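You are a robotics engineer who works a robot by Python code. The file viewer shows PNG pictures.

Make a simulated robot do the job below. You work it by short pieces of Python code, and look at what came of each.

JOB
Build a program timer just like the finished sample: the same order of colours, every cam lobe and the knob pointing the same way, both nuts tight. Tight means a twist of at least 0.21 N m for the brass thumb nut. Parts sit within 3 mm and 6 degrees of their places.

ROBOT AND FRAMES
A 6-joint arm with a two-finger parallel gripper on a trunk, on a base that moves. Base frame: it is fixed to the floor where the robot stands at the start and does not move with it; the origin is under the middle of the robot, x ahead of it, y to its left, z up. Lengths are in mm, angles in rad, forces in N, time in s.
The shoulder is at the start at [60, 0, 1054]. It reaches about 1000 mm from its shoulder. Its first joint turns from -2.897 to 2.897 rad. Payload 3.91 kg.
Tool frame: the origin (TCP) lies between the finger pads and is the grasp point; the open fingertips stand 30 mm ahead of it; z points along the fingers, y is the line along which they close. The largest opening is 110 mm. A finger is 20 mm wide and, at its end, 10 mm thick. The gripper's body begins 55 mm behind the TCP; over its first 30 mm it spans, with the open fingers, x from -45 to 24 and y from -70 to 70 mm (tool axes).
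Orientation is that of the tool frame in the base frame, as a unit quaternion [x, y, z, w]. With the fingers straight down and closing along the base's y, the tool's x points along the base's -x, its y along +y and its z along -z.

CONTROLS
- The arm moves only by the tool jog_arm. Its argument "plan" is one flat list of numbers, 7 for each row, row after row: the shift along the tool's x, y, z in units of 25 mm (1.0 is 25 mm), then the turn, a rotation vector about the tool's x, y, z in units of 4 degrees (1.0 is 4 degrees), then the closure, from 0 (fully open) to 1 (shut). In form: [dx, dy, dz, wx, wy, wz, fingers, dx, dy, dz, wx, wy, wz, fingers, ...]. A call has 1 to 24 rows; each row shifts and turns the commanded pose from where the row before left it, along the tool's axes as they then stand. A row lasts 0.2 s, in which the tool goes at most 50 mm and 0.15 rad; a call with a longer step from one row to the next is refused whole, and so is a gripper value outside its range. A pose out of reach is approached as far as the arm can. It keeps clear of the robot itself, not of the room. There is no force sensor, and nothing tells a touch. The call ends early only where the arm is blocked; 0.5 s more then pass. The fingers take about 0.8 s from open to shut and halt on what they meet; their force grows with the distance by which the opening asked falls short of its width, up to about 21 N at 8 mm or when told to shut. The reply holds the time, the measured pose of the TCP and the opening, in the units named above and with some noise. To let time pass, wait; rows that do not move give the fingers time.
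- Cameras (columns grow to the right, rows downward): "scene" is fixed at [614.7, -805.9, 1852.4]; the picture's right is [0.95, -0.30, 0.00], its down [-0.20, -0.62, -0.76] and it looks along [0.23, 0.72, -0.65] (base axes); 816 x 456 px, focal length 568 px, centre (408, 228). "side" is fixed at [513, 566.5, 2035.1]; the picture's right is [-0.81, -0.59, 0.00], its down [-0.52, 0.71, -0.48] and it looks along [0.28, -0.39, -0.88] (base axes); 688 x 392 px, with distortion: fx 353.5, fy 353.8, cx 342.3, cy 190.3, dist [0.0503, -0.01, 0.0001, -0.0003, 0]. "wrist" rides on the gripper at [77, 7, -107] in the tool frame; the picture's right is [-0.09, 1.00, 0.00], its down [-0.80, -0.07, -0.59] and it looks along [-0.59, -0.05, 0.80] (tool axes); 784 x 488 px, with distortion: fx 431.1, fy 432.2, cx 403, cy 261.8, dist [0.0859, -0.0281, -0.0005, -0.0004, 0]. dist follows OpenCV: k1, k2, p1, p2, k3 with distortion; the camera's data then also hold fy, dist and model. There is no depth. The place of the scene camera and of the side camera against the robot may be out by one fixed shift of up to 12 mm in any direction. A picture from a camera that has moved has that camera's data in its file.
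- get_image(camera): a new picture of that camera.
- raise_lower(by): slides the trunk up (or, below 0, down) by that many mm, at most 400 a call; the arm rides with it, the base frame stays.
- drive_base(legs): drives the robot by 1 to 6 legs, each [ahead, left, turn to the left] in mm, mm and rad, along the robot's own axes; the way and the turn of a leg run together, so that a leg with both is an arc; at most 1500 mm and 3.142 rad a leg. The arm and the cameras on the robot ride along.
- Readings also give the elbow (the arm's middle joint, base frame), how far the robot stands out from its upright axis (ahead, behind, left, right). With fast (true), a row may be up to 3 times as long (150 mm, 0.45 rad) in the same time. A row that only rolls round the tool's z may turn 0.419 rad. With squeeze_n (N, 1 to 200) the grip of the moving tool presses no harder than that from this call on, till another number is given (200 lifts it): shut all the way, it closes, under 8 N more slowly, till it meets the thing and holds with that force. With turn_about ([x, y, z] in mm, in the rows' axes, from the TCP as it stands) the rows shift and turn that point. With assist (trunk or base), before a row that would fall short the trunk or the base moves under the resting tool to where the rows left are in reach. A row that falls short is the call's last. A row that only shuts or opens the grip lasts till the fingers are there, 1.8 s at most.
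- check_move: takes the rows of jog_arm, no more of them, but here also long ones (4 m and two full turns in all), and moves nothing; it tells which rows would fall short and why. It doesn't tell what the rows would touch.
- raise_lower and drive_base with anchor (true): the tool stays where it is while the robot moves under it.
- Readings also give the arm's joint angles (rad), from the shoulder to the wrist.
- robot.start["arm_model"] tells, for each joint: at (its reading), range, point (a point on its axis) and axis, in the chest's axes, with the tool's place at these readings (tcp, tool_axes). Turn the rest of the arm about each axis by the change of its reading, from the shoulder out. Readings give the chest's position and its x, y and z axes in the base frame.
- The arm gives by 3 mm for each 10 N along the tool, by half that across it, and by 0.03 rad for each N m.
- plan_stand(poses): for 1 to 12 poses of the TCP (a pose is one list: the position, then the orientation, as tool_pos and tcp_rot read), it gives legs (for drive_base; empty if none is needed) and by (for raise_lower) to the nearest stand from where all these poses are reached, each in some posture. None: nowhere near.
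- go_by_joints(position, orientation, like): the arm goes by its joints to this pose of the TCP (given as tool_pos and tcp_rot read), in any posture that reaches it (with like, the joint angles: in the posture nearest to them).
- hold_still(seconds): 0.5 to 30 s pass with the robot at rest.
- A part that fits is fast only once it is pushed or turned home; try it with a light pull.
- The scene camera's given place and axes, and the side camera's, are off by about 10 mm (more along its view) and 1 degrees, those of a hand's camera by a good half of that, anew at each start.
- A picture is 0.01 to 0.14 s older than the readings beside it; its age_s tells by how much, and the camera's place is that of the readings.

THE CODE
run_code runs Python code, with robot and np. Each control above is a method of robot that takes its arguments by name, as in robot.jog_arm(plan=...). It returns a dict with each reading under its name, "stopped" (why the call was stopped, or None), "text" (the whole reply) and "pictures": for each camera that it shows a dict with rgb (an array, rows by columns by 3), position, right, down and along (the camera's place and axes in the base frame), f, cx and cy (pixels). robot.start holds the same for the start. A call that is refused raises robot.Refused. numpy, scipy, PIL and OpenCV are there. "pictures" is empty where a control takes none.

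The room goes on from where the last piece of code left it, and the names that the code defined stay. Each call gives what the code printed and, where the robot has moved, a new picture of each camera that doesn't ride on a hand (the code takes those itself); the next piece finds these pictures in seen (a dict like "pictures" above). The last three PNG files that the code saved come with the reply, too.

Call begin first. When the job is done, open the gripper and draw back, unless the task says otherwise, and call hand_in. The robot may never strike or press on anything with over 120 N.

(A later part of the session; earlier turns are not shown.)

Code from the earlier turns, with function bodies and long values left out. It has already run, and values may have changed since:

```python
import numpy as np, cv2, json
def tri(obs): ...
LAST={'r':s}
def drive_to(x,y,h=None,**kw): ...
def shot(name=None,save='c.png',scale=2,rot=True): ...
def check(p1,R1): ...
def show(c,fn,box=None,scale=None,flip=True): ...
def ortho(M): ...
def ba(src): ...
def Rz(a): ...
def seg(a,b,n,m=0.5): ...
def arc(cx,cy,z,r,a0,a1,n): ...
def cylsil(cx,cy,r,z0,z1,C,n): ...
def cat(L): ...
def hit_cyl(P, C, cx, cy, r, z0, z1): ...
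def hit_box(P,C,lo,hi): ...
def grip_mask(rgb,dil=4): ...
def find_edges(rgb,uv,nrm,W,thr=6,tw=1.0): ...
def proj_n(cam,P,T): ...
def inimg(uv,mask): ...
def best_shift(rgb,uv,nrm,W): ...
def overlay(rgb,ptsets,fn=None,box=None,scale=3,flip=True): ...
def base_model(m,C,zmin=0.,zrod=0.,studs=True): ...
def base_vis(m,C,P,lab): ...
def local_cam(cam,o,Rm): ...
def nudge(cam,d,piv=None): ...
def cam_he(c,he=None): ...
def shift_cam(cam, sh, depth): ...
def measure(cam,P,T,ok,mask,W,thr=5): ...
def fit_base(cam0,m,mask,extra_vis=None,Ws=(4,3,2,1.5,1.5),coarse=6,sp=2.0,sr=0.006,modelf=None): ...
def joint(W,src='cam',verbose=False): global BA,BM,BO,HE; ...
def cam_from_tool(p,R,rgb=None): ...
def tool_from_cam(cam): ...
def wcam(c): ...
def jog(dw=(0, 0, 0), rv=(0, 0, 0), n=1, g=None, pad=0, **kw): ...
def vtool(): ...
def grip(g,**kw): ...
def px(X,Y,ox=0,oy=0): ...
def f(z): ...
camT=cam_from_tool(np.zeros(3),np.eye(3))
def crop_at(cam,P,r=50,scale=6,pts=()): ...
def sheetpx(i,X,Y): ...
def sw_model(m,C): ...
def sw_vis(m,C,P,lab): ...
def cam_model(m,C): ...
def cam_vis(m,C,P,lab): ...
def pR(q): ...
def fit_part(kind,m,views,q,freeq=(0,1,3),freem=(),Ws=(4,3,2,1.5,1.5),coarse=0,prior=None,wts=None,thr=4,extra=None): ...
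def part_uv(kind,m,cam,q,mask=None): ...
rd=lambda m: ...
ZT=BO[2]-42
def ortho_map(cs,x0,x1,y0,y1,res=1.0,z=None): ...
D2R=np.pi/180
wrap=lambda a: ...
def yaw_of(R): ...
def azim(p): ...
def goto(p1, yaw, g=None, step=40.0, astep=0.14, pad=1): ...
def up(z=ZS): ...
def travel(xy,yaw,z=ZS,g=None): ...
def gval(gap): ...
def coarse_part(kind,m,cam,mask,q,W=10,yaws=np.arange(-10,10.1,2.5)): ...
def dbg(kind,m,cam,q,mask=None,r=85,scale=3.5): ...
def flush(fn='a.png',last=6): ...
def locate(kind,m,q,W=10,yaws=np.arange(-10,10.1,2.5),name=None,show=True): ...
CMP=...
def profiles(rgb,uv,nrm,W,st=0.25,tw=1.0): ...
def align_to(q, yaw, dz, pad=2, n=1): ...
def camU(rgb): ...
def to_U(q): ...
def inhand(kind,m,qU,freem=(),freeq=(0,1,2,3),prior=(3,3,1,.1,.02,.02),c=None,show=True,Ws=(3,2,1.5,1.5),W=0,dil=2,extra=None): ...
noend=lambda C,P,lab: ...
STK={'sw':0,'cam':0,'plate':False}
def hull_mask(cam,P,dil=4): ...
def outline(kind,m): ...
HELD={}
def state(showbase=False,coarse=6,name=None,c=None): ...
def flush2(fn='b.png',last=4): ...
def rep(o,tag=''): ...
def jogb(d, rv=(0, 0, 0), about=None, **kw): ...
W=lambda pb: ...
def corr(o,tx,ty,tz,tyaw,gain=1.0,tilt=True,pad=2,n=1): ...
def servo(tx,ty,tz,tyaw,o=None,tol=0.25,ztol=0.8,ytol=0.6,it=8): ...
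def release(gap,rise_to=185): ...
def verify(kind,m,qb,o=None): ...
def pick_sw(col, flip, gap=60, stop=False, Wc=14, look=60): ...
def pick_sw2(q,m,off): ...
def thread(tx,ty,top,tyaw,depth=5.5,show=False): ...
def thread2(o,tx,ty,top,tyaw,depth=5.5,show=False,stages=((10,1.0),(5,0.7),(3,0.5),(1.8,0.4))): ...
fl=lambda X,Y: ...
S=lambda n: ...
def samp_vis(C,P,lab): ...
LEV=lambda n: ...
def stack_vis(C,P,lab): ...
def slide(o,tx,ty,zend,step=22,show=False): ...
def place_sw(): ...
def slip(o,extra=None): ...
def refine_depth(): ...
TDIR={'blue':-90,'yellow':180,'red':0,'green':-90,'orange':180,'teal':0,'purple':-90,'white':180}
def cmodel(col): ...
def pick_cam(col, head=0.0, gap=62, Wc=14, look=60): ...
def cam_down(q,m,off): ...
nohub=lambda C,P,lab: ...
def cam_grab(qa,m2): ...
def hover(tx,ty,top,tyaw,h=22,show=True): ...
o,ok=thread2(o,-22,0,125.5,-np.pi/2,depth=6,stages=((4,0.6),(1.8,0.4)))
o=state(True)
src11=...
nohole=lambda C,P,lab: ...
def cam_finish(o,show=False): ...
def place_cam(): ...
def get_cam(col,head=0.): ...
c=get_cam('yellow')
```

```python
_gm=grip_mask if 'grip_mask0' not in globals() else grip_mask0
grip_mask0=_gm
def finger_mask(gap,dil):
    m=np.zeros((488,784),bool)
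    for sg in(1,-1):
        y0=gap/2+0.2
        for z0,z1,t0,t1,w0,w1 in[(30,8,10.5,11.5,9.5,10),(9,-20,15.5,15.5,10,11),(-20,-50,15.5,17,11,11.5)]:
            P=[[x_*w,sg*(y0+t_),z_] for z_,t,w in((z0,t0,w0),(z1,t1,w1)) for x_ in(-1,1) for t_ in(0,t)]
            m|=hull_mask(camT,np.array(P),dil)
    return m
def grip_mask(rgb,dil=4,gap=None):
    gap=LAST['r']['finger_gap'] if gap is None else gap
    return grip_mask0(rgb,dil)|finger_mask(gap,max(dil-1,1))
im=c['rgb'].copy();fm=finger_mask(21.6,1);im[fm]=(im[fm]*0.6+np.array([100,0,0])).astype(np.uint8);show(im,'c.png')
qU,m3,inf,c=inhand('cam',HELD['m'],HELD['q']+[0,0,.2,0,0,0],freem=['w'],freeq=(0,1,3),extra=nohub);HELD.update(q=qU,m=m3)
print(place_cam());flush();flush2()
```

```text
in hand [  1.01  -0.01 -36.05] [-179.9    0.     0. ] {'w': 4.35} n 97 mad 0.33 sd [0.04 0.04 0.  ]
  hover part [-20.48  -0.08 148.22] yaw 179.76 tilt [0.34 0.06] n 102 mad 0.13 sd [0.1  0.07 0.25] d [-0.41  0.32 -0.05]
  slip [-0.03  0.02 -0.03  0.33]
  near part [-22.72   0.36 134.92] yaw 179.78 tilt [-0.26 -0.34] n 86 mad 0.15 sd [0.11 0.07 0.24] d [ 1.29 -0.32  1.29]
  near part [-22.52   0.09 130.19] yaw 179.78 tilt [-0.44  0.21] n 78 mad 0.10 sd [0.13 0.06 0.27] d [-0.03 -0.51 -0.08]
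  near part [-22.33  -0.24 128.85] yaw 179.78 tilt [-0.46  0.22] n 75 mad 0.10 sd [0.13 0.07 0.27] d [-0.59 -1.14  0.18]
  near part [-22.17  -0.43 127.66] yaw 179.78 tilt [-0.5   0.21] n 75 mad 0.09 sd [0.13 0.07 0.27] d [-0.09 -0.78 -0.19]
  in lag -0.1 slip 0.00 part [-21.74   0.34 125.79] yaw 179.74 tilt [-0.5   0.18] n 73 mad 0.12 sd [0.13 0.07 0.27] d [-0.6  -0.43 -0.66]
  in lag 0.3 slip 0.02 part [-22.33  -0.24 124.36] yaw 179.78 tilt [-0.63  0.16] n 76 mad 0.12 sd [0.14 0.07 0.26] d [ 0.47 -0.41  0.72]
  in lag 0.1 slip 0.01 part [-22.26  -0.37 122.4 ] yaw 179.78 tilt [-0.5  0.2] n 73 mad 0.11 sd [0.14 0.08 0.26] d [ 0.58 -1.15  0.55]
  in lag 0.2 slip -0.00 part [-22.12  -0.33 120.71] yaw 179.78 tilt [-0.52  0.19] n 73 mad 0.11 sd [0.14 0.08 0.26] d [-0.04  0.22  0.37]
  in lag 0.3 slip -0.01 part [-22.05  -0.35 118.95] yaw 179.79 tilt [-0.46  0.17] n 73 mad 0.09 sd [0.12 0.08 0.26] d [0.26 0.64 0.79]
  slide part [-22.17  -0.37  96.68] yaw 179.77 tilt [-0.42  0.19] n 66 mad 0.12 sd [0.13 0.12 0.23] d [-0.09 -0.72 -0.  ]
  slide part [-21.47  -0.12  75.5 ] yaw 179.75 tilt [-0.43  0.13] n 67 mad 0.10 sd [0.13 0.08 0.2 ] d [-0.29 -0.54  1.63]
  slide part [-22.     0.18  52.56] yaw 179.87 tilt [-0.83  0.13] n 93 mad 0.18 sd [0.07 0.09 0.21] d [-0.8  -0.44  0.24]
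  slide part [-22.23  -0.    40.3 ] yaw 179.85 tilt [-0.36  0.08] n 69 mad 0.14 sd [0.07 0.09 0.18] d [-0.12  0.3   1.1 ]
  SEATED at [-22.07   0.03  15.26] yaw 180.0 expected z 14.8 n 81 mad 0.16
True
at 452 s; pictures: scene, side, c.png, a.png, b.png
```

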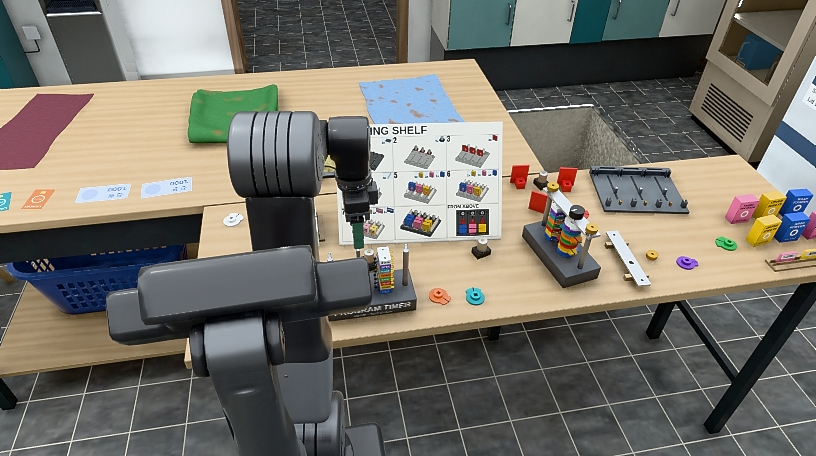

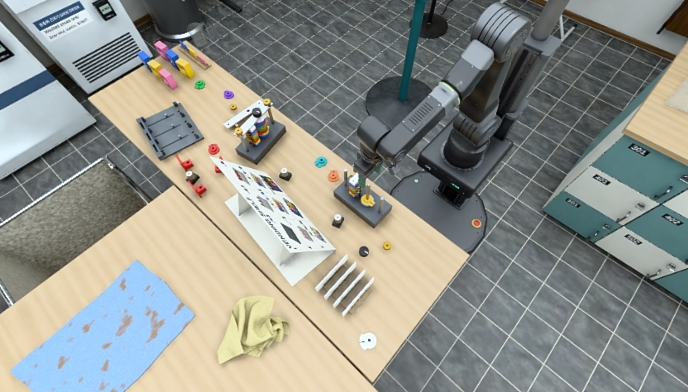

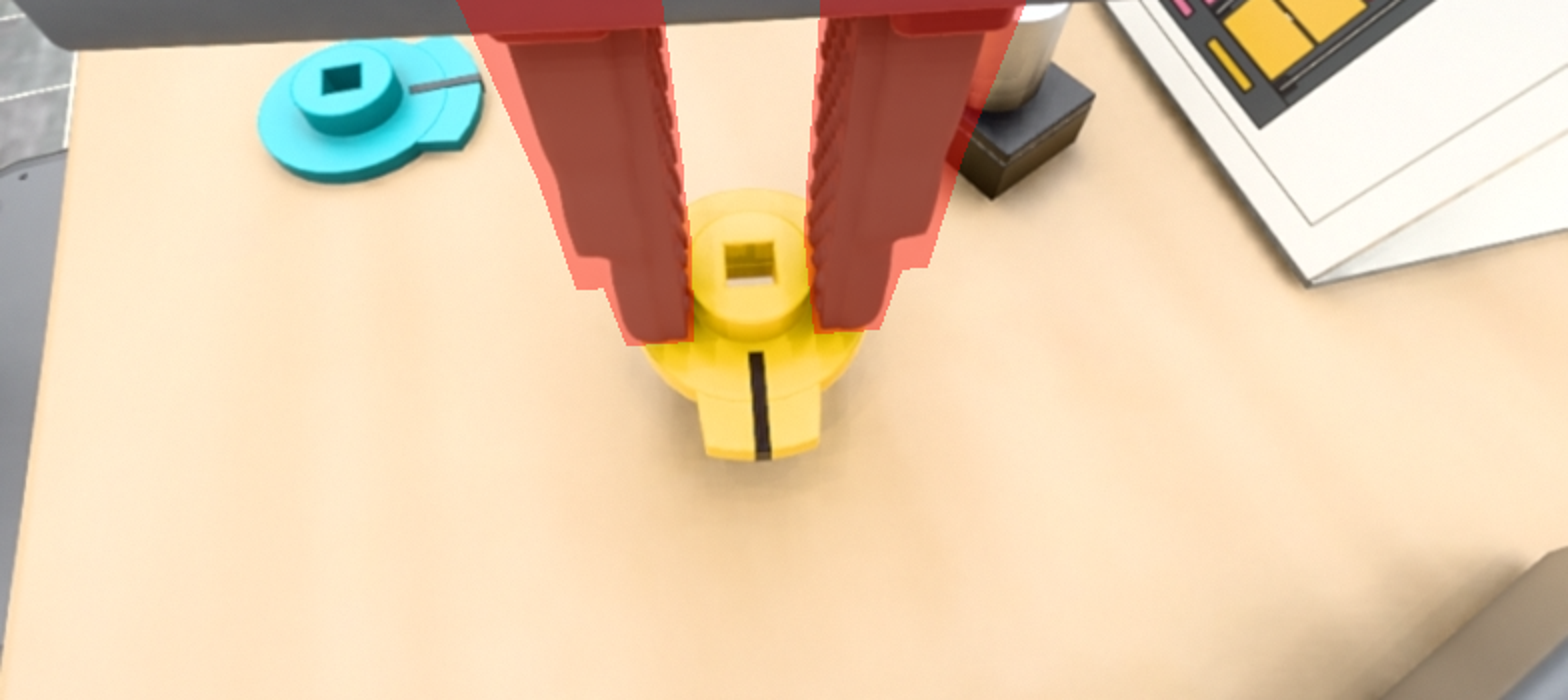

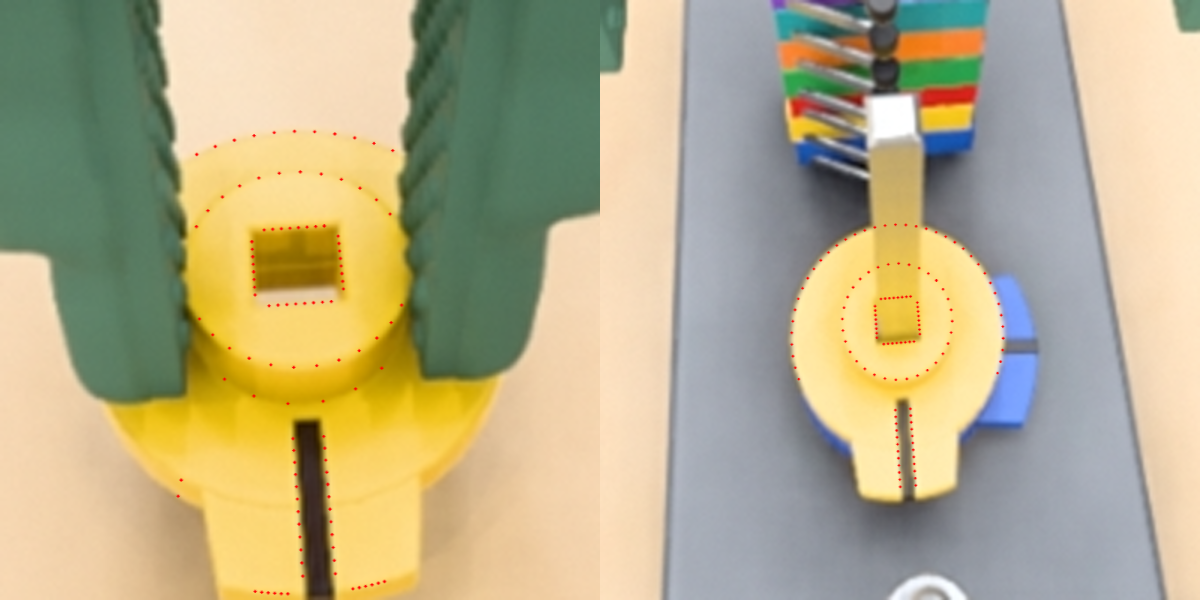

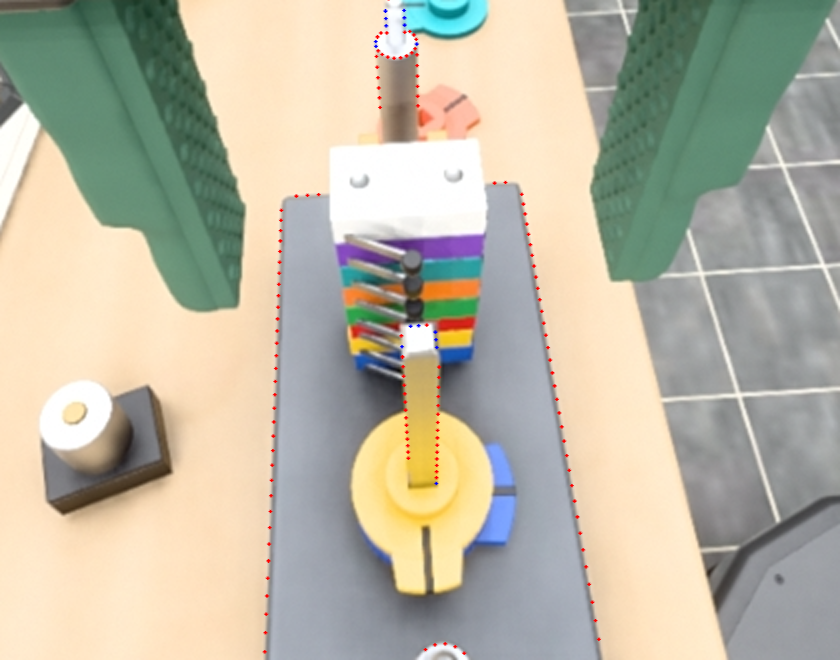

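```python
up(1100);drive_to(1130,-450)
q,m,off,c=pick_cam('red',look=70);flush();show(c,'b.png');print(LAST['r']['elbow'])
```

```text
base [1129.2  -454.1     1.45]
  part [1443.81  193.29  850.72] -32.08 n 127 mad 0.14 sd [0.13 0.13 0.4 ] in tool [ -3.05  -1.39 103.87]
[1263.1, -83.0, 1326.5]
at 460 s; pictures: scene, side, a.png, b.png
```

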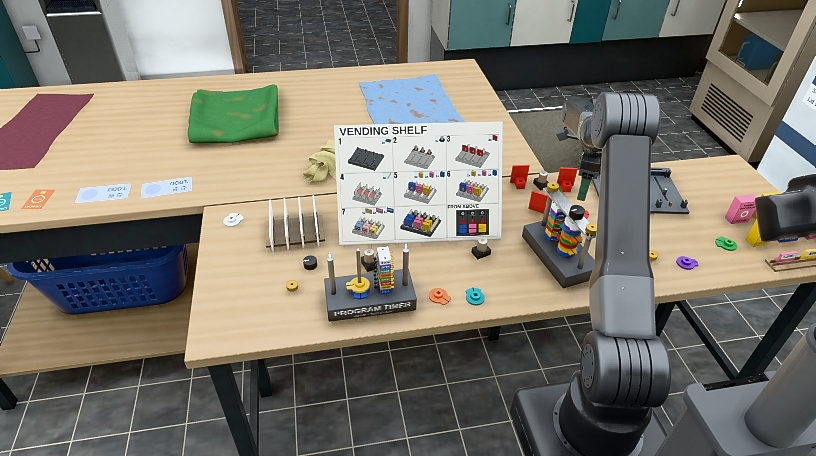

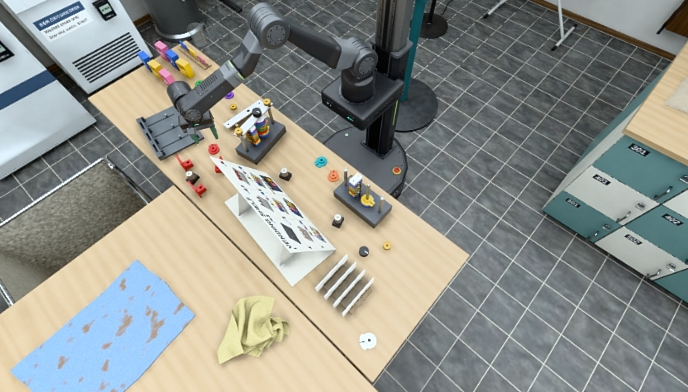

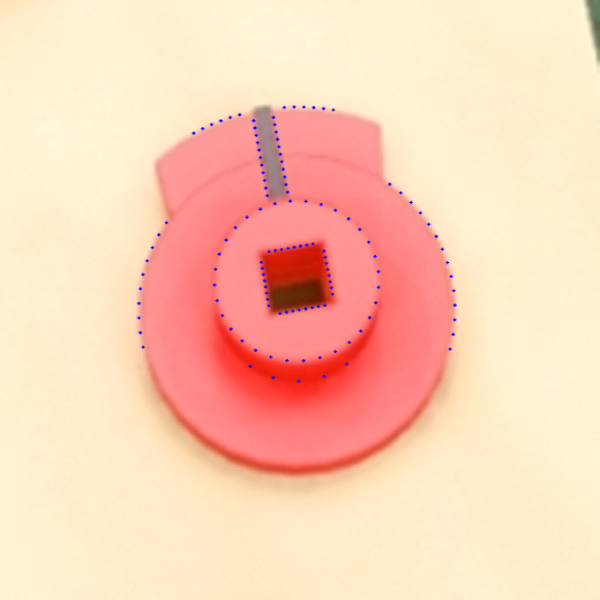

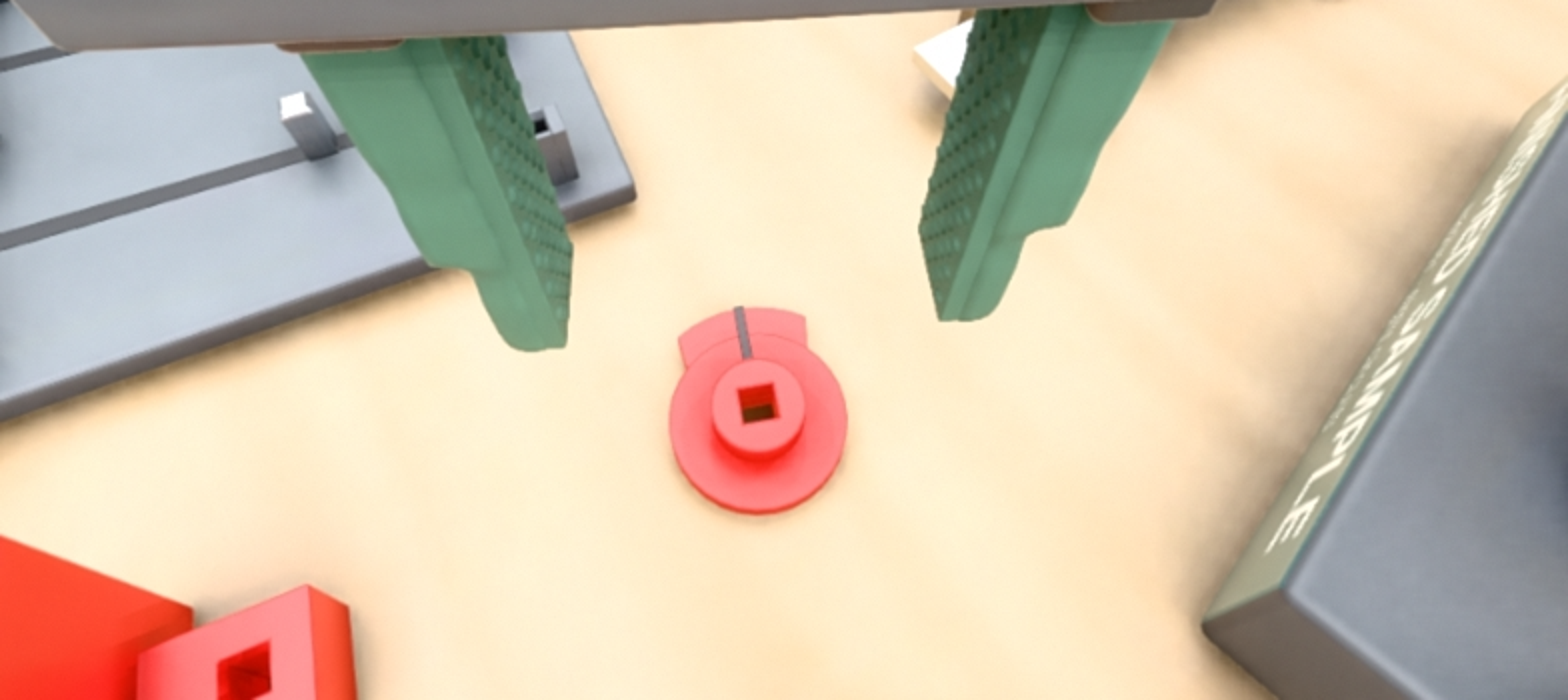

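```python
qa,m2=cam_down(q,m,off);c=cam_grab(qa,m2)
print(place_cam());flush();flush2()
```

```text
part [1443.3   195.08  851.26] -31.95 n 141 mad 0.24 sd [0.1  0.08 0.24] in tool [-0.71 -0.51 52.33]
  part [1443.17  194.02  851.13] -32.05 n 144 mad 0.27 sd [0.11 0.08 0.21] in tool [-0.79 -0.86 35.47]
  part [1443.34  194.91  850.27] -31.86 n 144 mad 0.23 sd [0.08 0.07 0.19] in tool [-0.02  0.43 36.43]
  in hand [ -0.09   0.42 -36.28] [0.32 0.   0.  ] {'rh': 10.98, 'w': 4.41} n 141 mad 0.18 sd [0.1  0.03 0.17]
  gap 21.6
  in hand [  0.53  -0.07 -36.28] [0.5 0.  0. ] {'w': 4.77} n 97 mad 0.23 sd [0.05 0.05 0.  ]
  in hand [  1.37  -0.09 -37.38] [0.49 0.   0.  ] {} n 96 mad 0.19 sd [0.16 0.05 0.25]
  hover part [-22.74  -0.28 147.29] yaw 0.09 tilt [-0.05 -0.03] n 110 mad 0.11 sd [0.1  0.06 0.25] d [-0.96  0.14  0.25]
  slip [-0.05 -0.01  6.97  0.39]
  near part [-21.26   0.11 135.66] yaw 0.09 tilt [ 0.03 -0.04] n 92 mad 0.12 sd [0.1  0.07 0.23] d [-0.29 -0.08 -0.19]
  near part [-22.86   0.18 130.12] yaw 0.09 tilt [-0.38 -0.02] n 85 mad 0.12 sd [0.13 0.07 0.27] d [-0.63 -0.09  0.62]
  near part [-22.04   0.6  129.38] yaw 0.11 tilt [-0.38 -0.07] n 82 mad 0.13 sd [0.12 0.07 0.27] d [0.25 0.67 0.27]
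  near part [-22.39   0.78 126.43] yaw 0.08 tilt [-0.32 -0.01] n 83 mad 0.11 sd [0.13 0.07 0.27] d [ 0.26 -0.66  0.01]
  trim part [-22.4    1.01 126.39] yaw 0.11 tilt [-0.34 -0.02] n 84 mad 0.15 sd [0.12 0.08 0.26] d [ 0.25 -0.41 -0.03]
  trim part [-21.77   0.1  126.49] yaw 0.09 tilt [-0.34 -0.08] n 80 mad 0.10 sd [0.12 0.07 0.27] d [-0.46 -0.16  0.37]
  in lag 0.1 slip -0.01 part [-22.     0.13 124.79] yaw 0.10 tilt [-0.36 -0.07] n 81 mad 0.13 sd [0.12 0.08 0.27] d [-0.22 -0.57 -0.12]
  in lag 0.2 slip 0.09 part [-21.61  -0.38 123.05] yaw 0.12 tilt [-0.36 -0.08] n 78 mad 0.10 sd [0.13 0.08 0.26] d [ 0.22 -0.67 -0.17]
  in lag 0.2 slip 0.06 part [-21.49   0.2  121.32] yaw 0.10 tilt [-0.37 -0.06] n 77 mad 0.12 sd [0.12 0.08 0.26] d [0.3  0.2  0.31]
  in lag -0.0 slip 0.26 part [-21.51  -0.17 119.26] yaw 0.12 tilt [-0.43 -0.05] n 78 mad 0.11 sd [0.13 0.09 0.26] d [-0.33  0.05  0.88]
  slide part [-22.04   0.16  97.35] yaw 0.11 tilt [-0.37  0.02] n 66 mad 0.11 sd [0.13 0.12 0.23] d [0.43 0.23 0.94]
  slide part [-21.84  -0.19  75.72] yaw 0.07 tilt [-0.25 -0.13] n 65 mad 0.10 sd [0.14 0.11 0.2 ] d [-0.67  0.05  0.96]
  slide part [-23.65   0.22  54.09] yaw 0.06 tilt [0.58 0.01] n 72 mad 0.23 sd [0.08 0.08 0.23] d [-1.36 -0.39  0.42]
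  slide part [-22.52  -0.09  39.81] yaw 0.09 tilt [-0.48 -0.01] n 69 mad 0.12 sd [0.08 0.08 0.17] d [-0.7  -0.03  0.04]
  SEATED at [-21.83   0.    27.04] yaw 0.0 expected z 27.8 n 54 mad 0.13
True
at 487 s; pictures: scene, side, a.png, b.png
```

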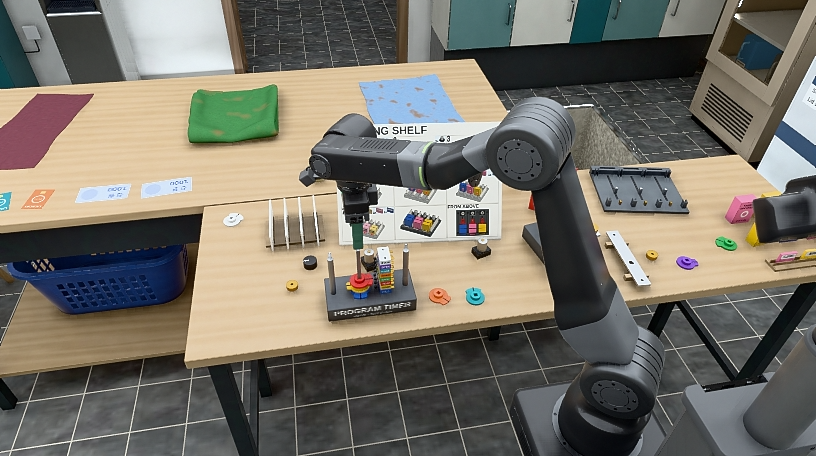

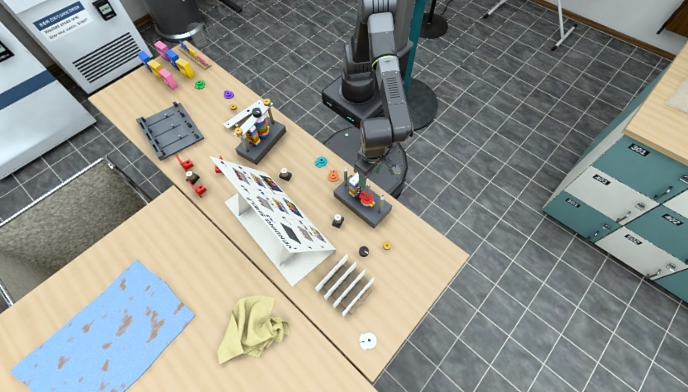

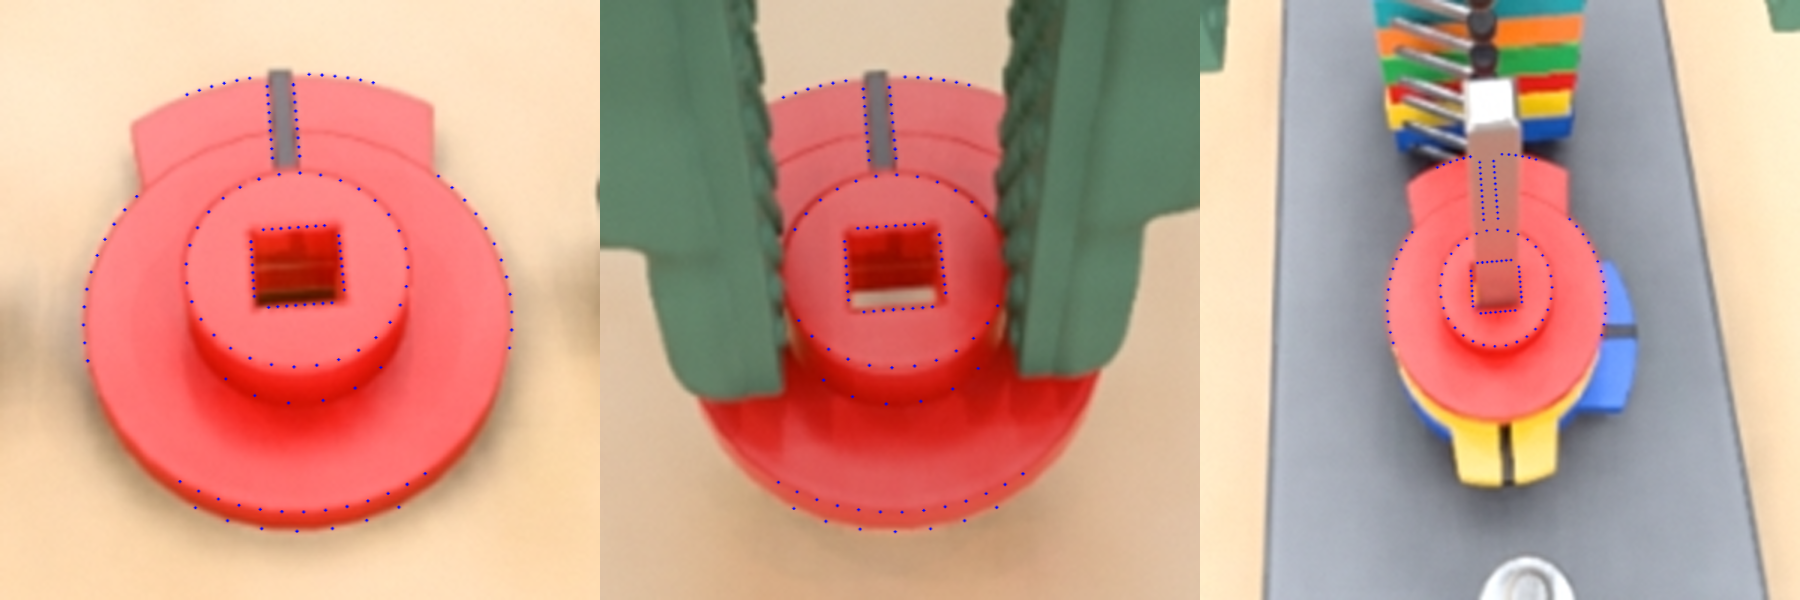

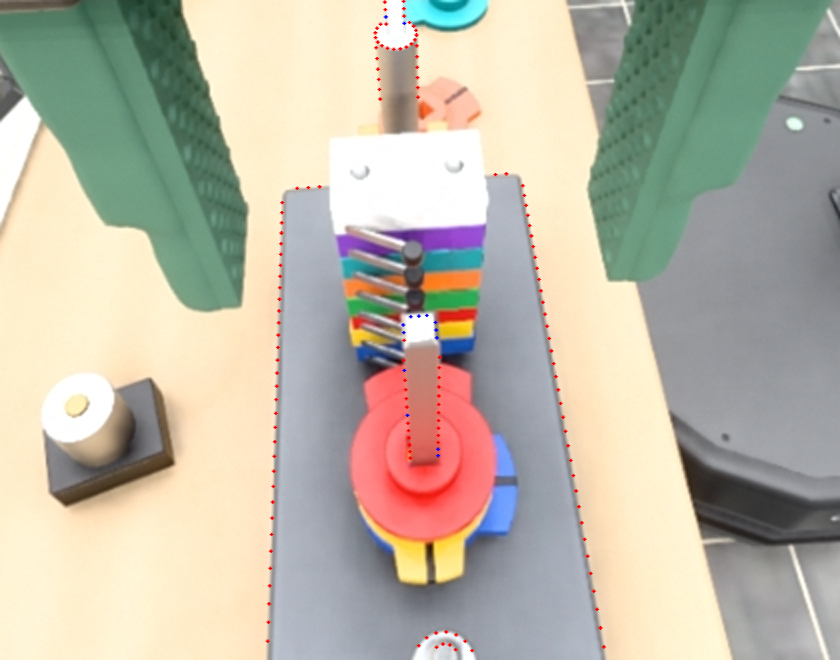

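```python
travel((1640,-30),0.,g=gval(110))
goto([1740,-30,1060],0.,pad=2);c1=shot('x1',save=None);show(c1,'a.png')
goto([1750,-50,1060],1.0,pad=2);c2=shot('x2',save=None);show(c2,'b.png')
```

```text
at 497 s; pictures: scene, side, a.png, b.png
```

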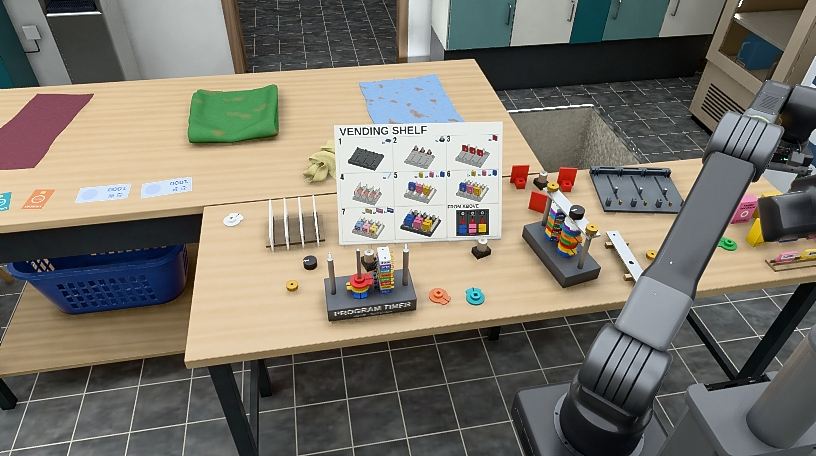

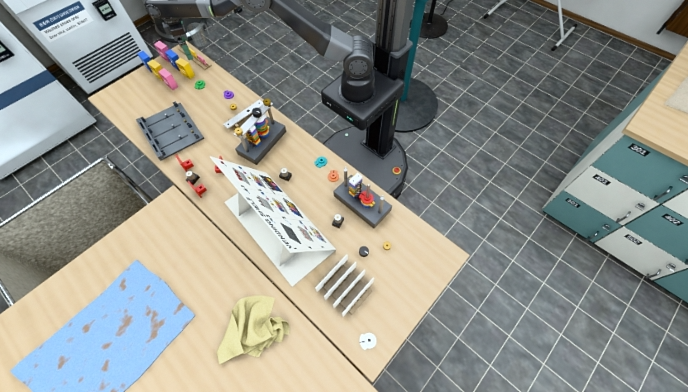

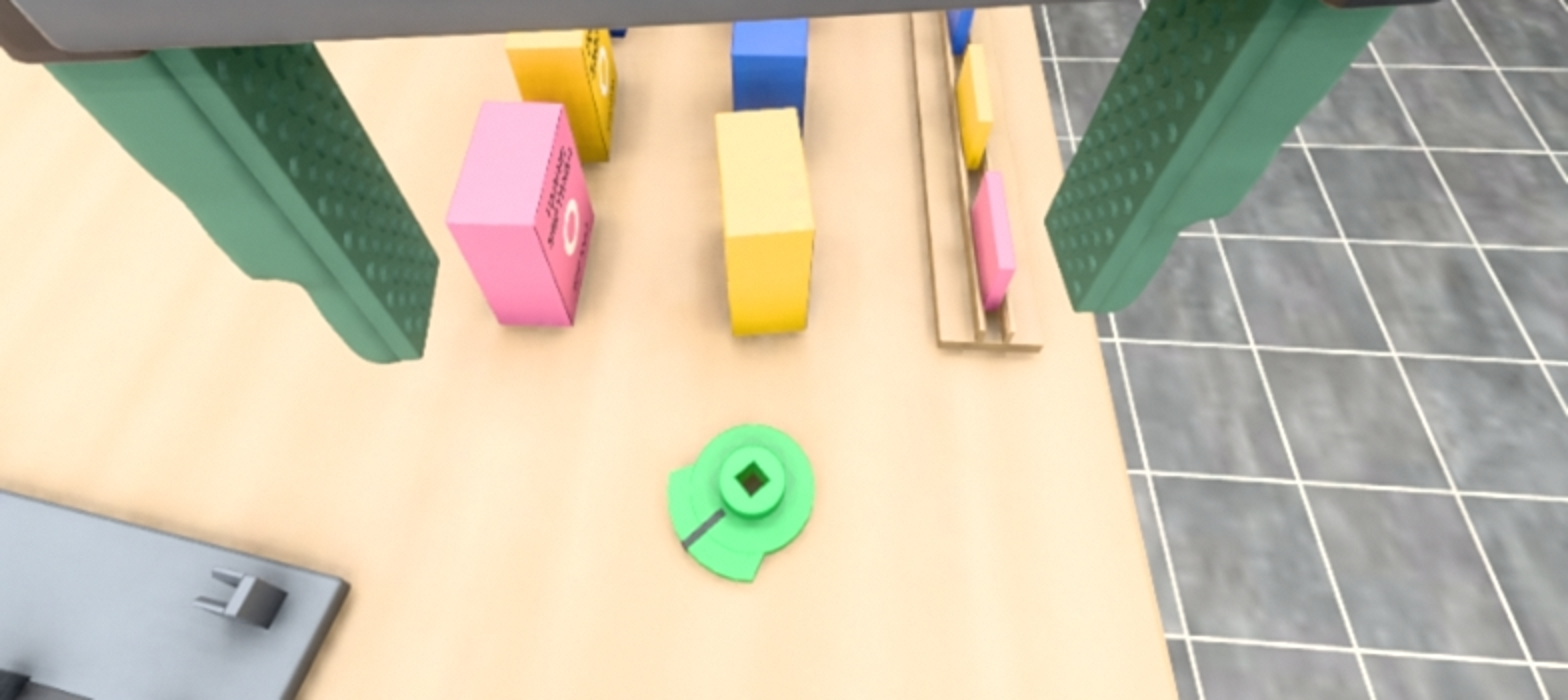

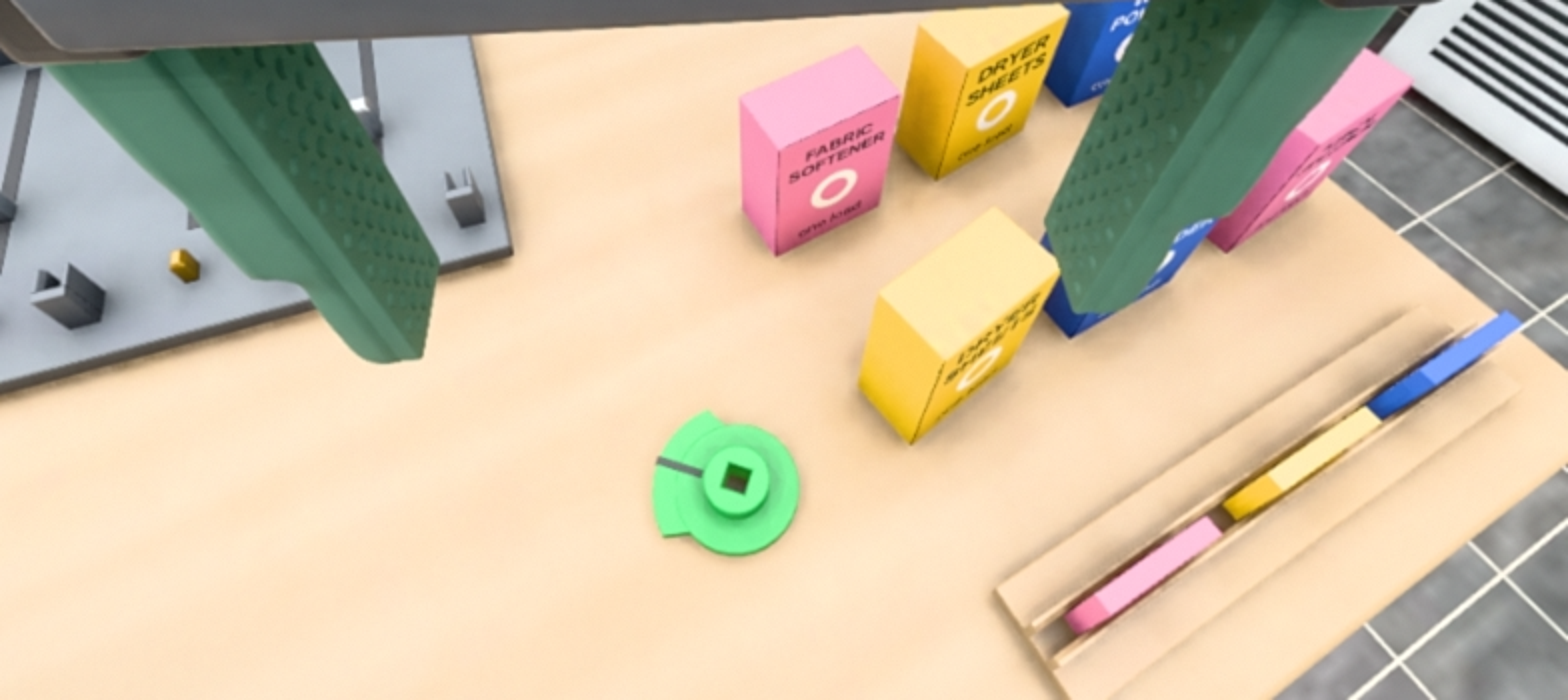

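```python
A,B=wcam(c1),wcam(c2)
for n,a,b in[('ybox near-left',(723,237),(880,294)),('ybox near-right',(813,230),(948,365)),('pbox',(537,223),(778,150)),('cam',(752,479),(737,478))]:
    P,e=tri([(A,fl(*a)),(B,fl(*b))]);print(n,P,P[2]-ZT,e)
q=coarse_part('cam',cmodel('green'),A,grip_mask(A['rgb']),[1758,-29,ZT,129*D2R,0,0],14,np.arange(-12,12.1,2));print(q[:3],q[3]/D2R)
```

```text
ybox near-left [1819.19  -26.66  920.15] 70.34508008770365 [array([-0.8, -1.4]), array([-0.5,  1.5])]
ybox near-right [1819.17  -57.17  920.81] 71.01099963848844 [array([-0.8, -1.3]), array([-0.5,  1.6])]
pbox [1824.24   33.92  928.91] 79.10832007581928 [array([-0.5, -1. ]), array([-0.3,  1. ])]
cam [1757.4   -31.17  863.52] 13.721141074541379 [array([-0.3, -0.6]), array([-0.3,  0.6])]
[1758.51  -31.12  849.8 ] 124.99999999999999
at 497 s; pictures: none, as the robot has not moved
```

```python
CMP['green']=(1758.5,-31,125)
goto([1700,-30,1080],1.0)
q,m,off,c=pick_cam('green',head=20,gap=58,look=70);qa,m2=cam_down(q,m,off);c=cam_grab(qa,m2)
flush();show(c,'b.png')
```

```text
part [1757.39  -31.02  853.14] 125.82 n 132 mad 0.15 sd [0.11 0.15 0.4 ] in tool [  1.21   0.45 102.96]
  part [1757.29  -30.16  851.72] 125.36 n 147 mad 0.24 sd [0.09 0.11 0.23] in tool [-0.87 -0.66 51.58]
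  part [1757.12  -31.62  851.33] 125.4 n 144 mad 0.27 sd [0.07 0.1  0.19] in tool [-0.47  0.68 35.77]
  in hand [  0.31   0.61 -35.55] [-109.83    0.      0.  ] {'rh': 11.01, 'w': 4.54} n 144 mad 0.23 sd [0.13 0.04 0.23]
  gap 22.1
  in hand [  0.34  -0.06 -35.55] [-110.44    0.      0.  ] {'w': 4.58} n 88 mad 0.17 sd [0.03 0.04 0.  ]
  in hand [  0.27  -0.07 -35.42] [-110.46    0.      0.  ] {} n 88 mad 0.18 sd [0.12 0.04 0.21]
at 510 s; pictures: scene, side, a.png, b.png
```

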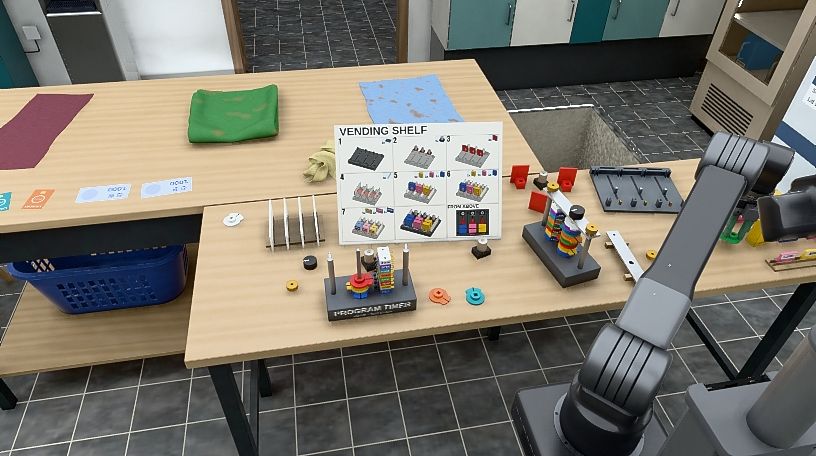

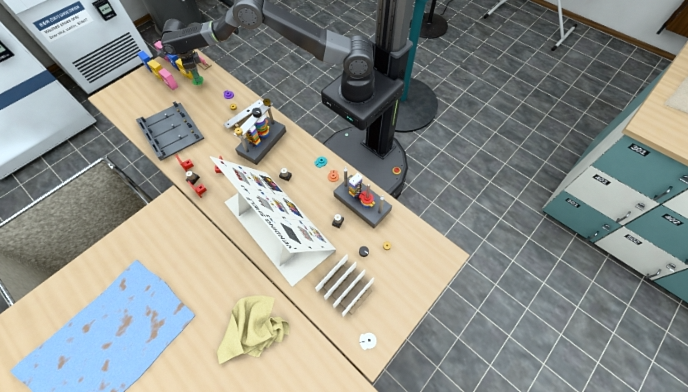

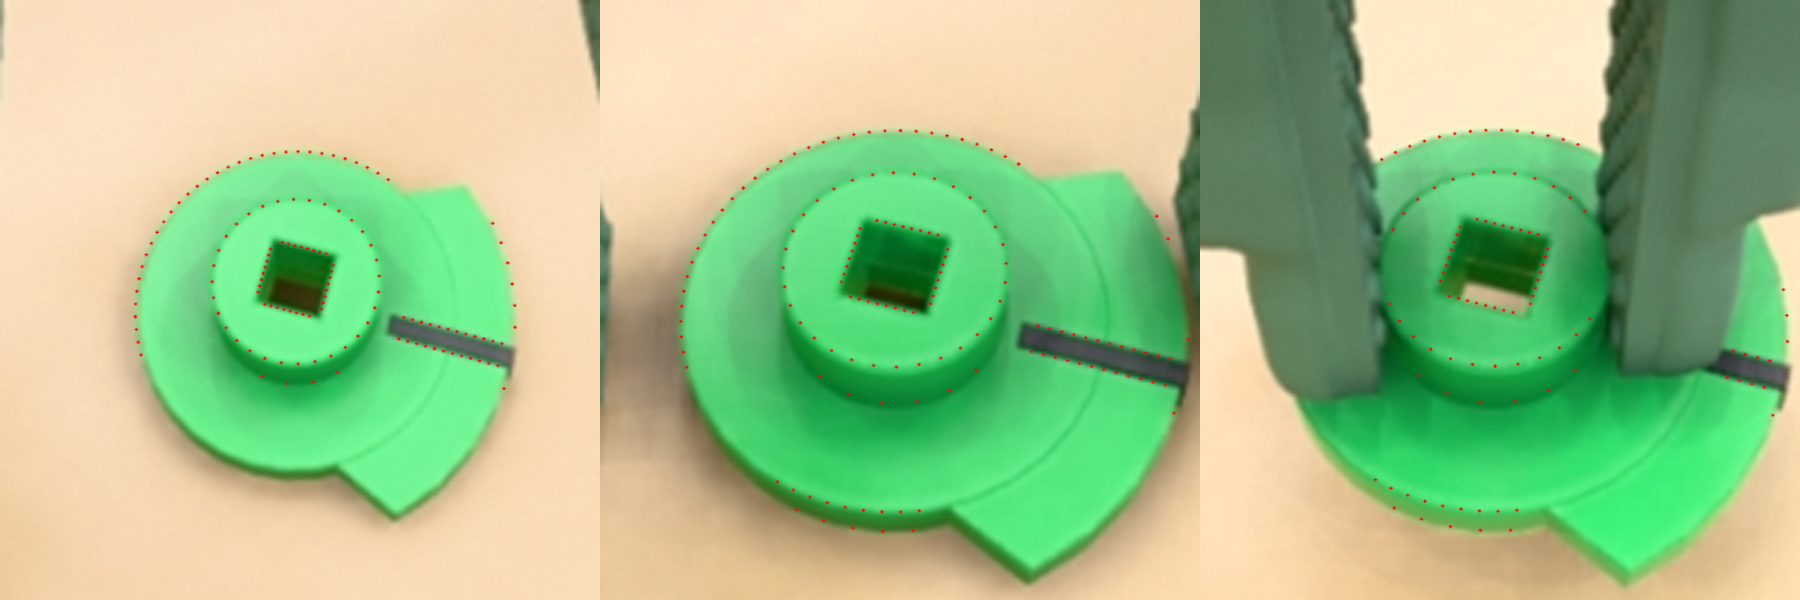

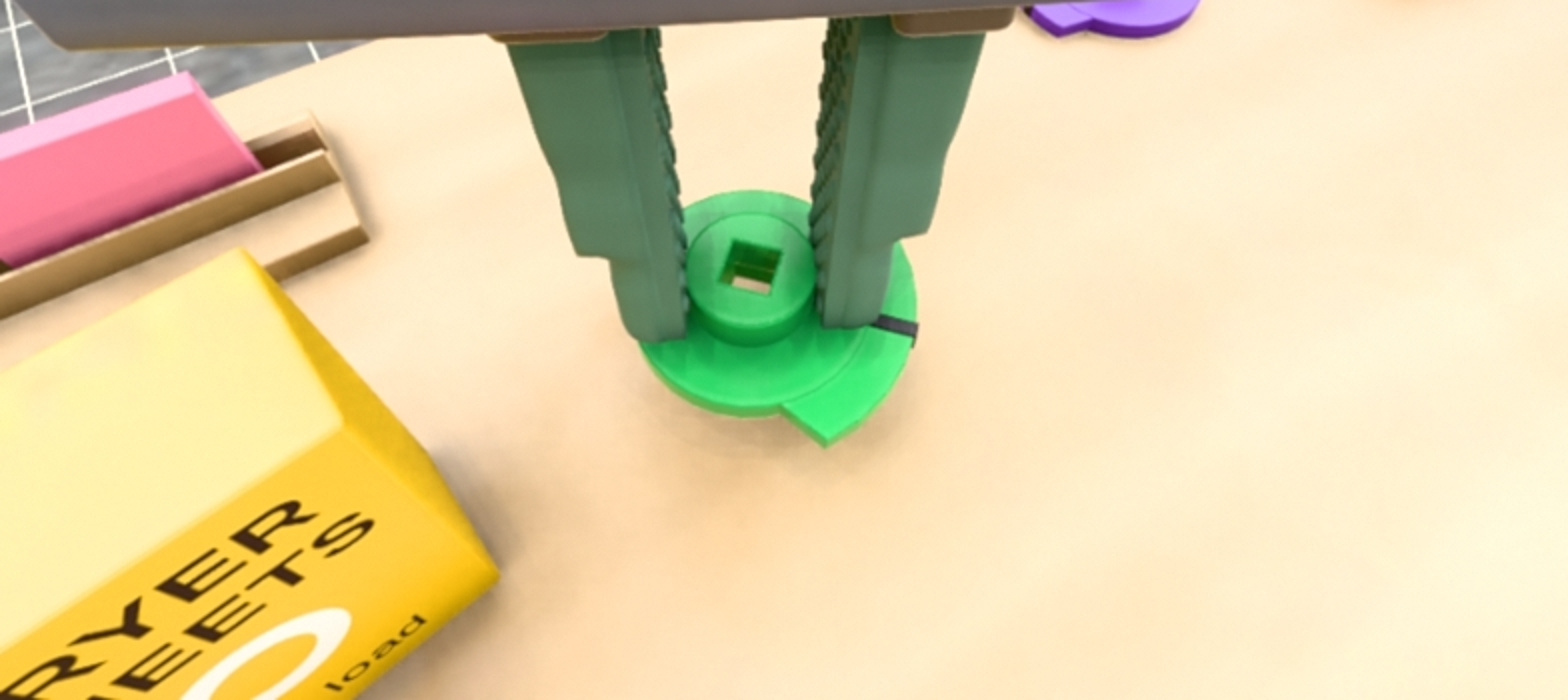

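```python
print(place_cam());flush();flush2()
```

```text
Traceback (most recent call last):
  File "code65", line 2, in <module>
    print(place_cam());flush();flush2()
          ~~~~~~~~~^^
  File "code55", line 5, in hover
    travel(pt[:2],yaw,z=max(ZS,pt[2]));goto(pt,yaw,pad=2,step=25)
    ~~~~~~^^^^^^^^^^^^^^^^^^^^^^^^^^^^
RuntimeError: ('goto off', array([-1.76,  5.  , -4.8 ]), np.float64(-0.0067438630780523035))
at 519 s; pictures: scene, side
```

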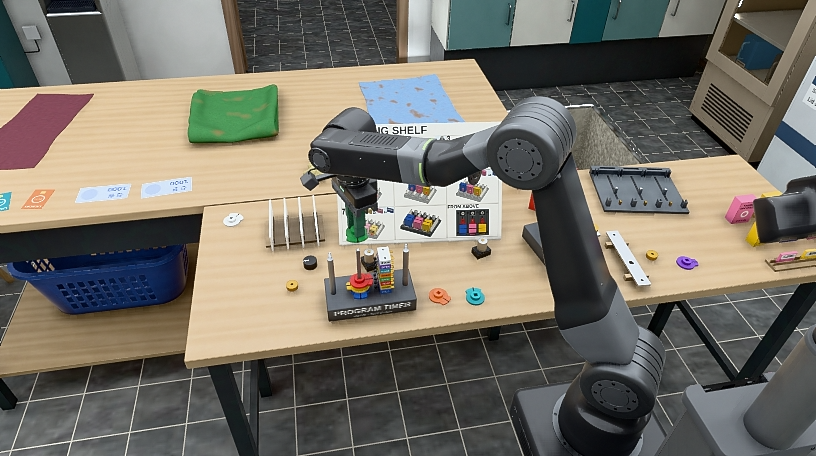

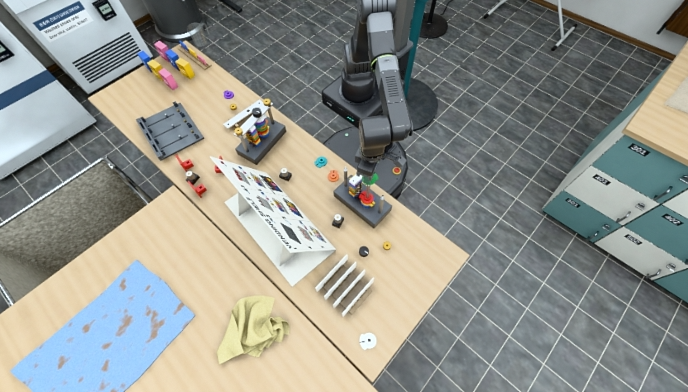

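```python
t5=open('vis5.py').read().replace("np.linalg.norm(pm-p1)>6 or","np.linalg.norm(pm-p1)>6+0.01*np.linalg.norm(p1-p0) or");open('vis5.py','w').write(t5);exec(t5)
print(place_cam());flush();flush2()
```

```text
hover part [-21.19  -1.14 147.45] yaw -89.89 tilt [ 0.24 -0.09] n 80 mad 0.09 sd [0.09 0.11 0.31] d [ 0.52 -0.75 -0.13]
  slip [-0.09  0.09  0.18  0.22]
  near part [-22.66   0.57 135.94] yaw -89.85 tilt [ 0.29 -0.03] n 81 mad 0.08 sd [0.1  0.12 0.29] d [-0.26 -1.49  0.34]
  near part [-22.11  -0.07 130.82] yaw -89.86 tilt [-0.3   0.14] n 77 mad 0.09 sd [0.09 0.13 0.27] d [-0.15 -0.56  0.55]
  near part [-22.34  -0.79 129.07] yaw -89.87 tilt [-0.28  0.02] n 79 mad 0.07 sd [0.09 0.09 0.28] d [0.04 0.25 0.88]
  near part [-21.32  -0.2  126.94] yaw -89.86 tilt [-0.28  0.07] n 75 mad 0.07 sd [0.09 0.11 0.28] d [-0.39 -0.48  1.36]
  trim part [-22.5    0.72 127.03] yaw -89.89 tilt [-0.3   0.12] n 82 mad 0.09 sd [0.09 0.11 0.27] d [-0.98 -1.03 -0.84]
  trim part [-21.63   0.05 127.3 ] yaw -89.88 tilt [-0.28  0.07] n 77 mad 0.07 sd [0.09 0.12 0.27] d [ 0.35 -0.51 -0.08]
  in lag -0.1 slip -0.05 part [-21.97  -0.3  125.36] yaw -89.91 tilt [-0.29  0.06] n 83 mad 0.10 sd [0.08 0.11 0.27] d [ 0.02 -0.96  1.78]
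  in lag 0.0 slip 0.01 part [-21.92  -0.59 123.74] yaw -89.89 tilt [-0.46 -0.12] n 81 mad 0.08 sd [0.1  0.1  0.26] d [-0.54 -1.39  0.8 ]
  in lag -0.3 slip 0.01 part [-21.58   0.13 121.62] yaw -89.87 tilt [-0.34  0.09] n 80 mad 0.11 sd [0.08 0.12 0.26] d [-0.31 -0.21  1.06]
  in lag 0.5 slip -0.04 part [-21.65   0.13 120.56] yaw -89.89 tilt [-0.37  0.12] n 80 mad 0.09 sd [0.1  0.1  0.26] d [-0.76 -1.89 -0.68]
  in lag 0.1 slip -0.08 part [-21.55  -0.34 118.44] yaw -89.88 tilt [-0.35  0.09] n 77 mad 0.08 sd [0.09 0.12 0.26] d [ 0.54 -0.8   0.24]
  slide part [-21.61   0.43  96.32] yaw -89.94 tilt [-0.5  0.2] n 79 mad 0.08 sd [0.09 0.09 0.22] d [0.52 0.45 0.27]
  slide part [-22.02  -0.03  73.98] yaw -89.99 tilt [-0.68  0.05] n 102 mad 0.12 sd [0.05 0.08 0.15] d [-1.15 -0.27  0.31]
  slide part [-21.92  -0.37  53.29] yaw -89.94 tilt [-0.6  0. ] n 104 mad 0.13 sd [0.04 0.05 0.15] d [0.23 0.23 1.39]
  slide part [-22.12  -0.03  41.11] yaw -89.88 tilt [-0.55  0.08] n 98 mad 0.15 sd [0.04 0.06 0.14] d [-0.45  0.29  0.69]
  SEATED at [-21.82  -0.09  39.31] yaw -89.5 expected z 40.8 n 83 mad 0.10
True
at 536 s; pictures: scene, side, a.png, b.png
```

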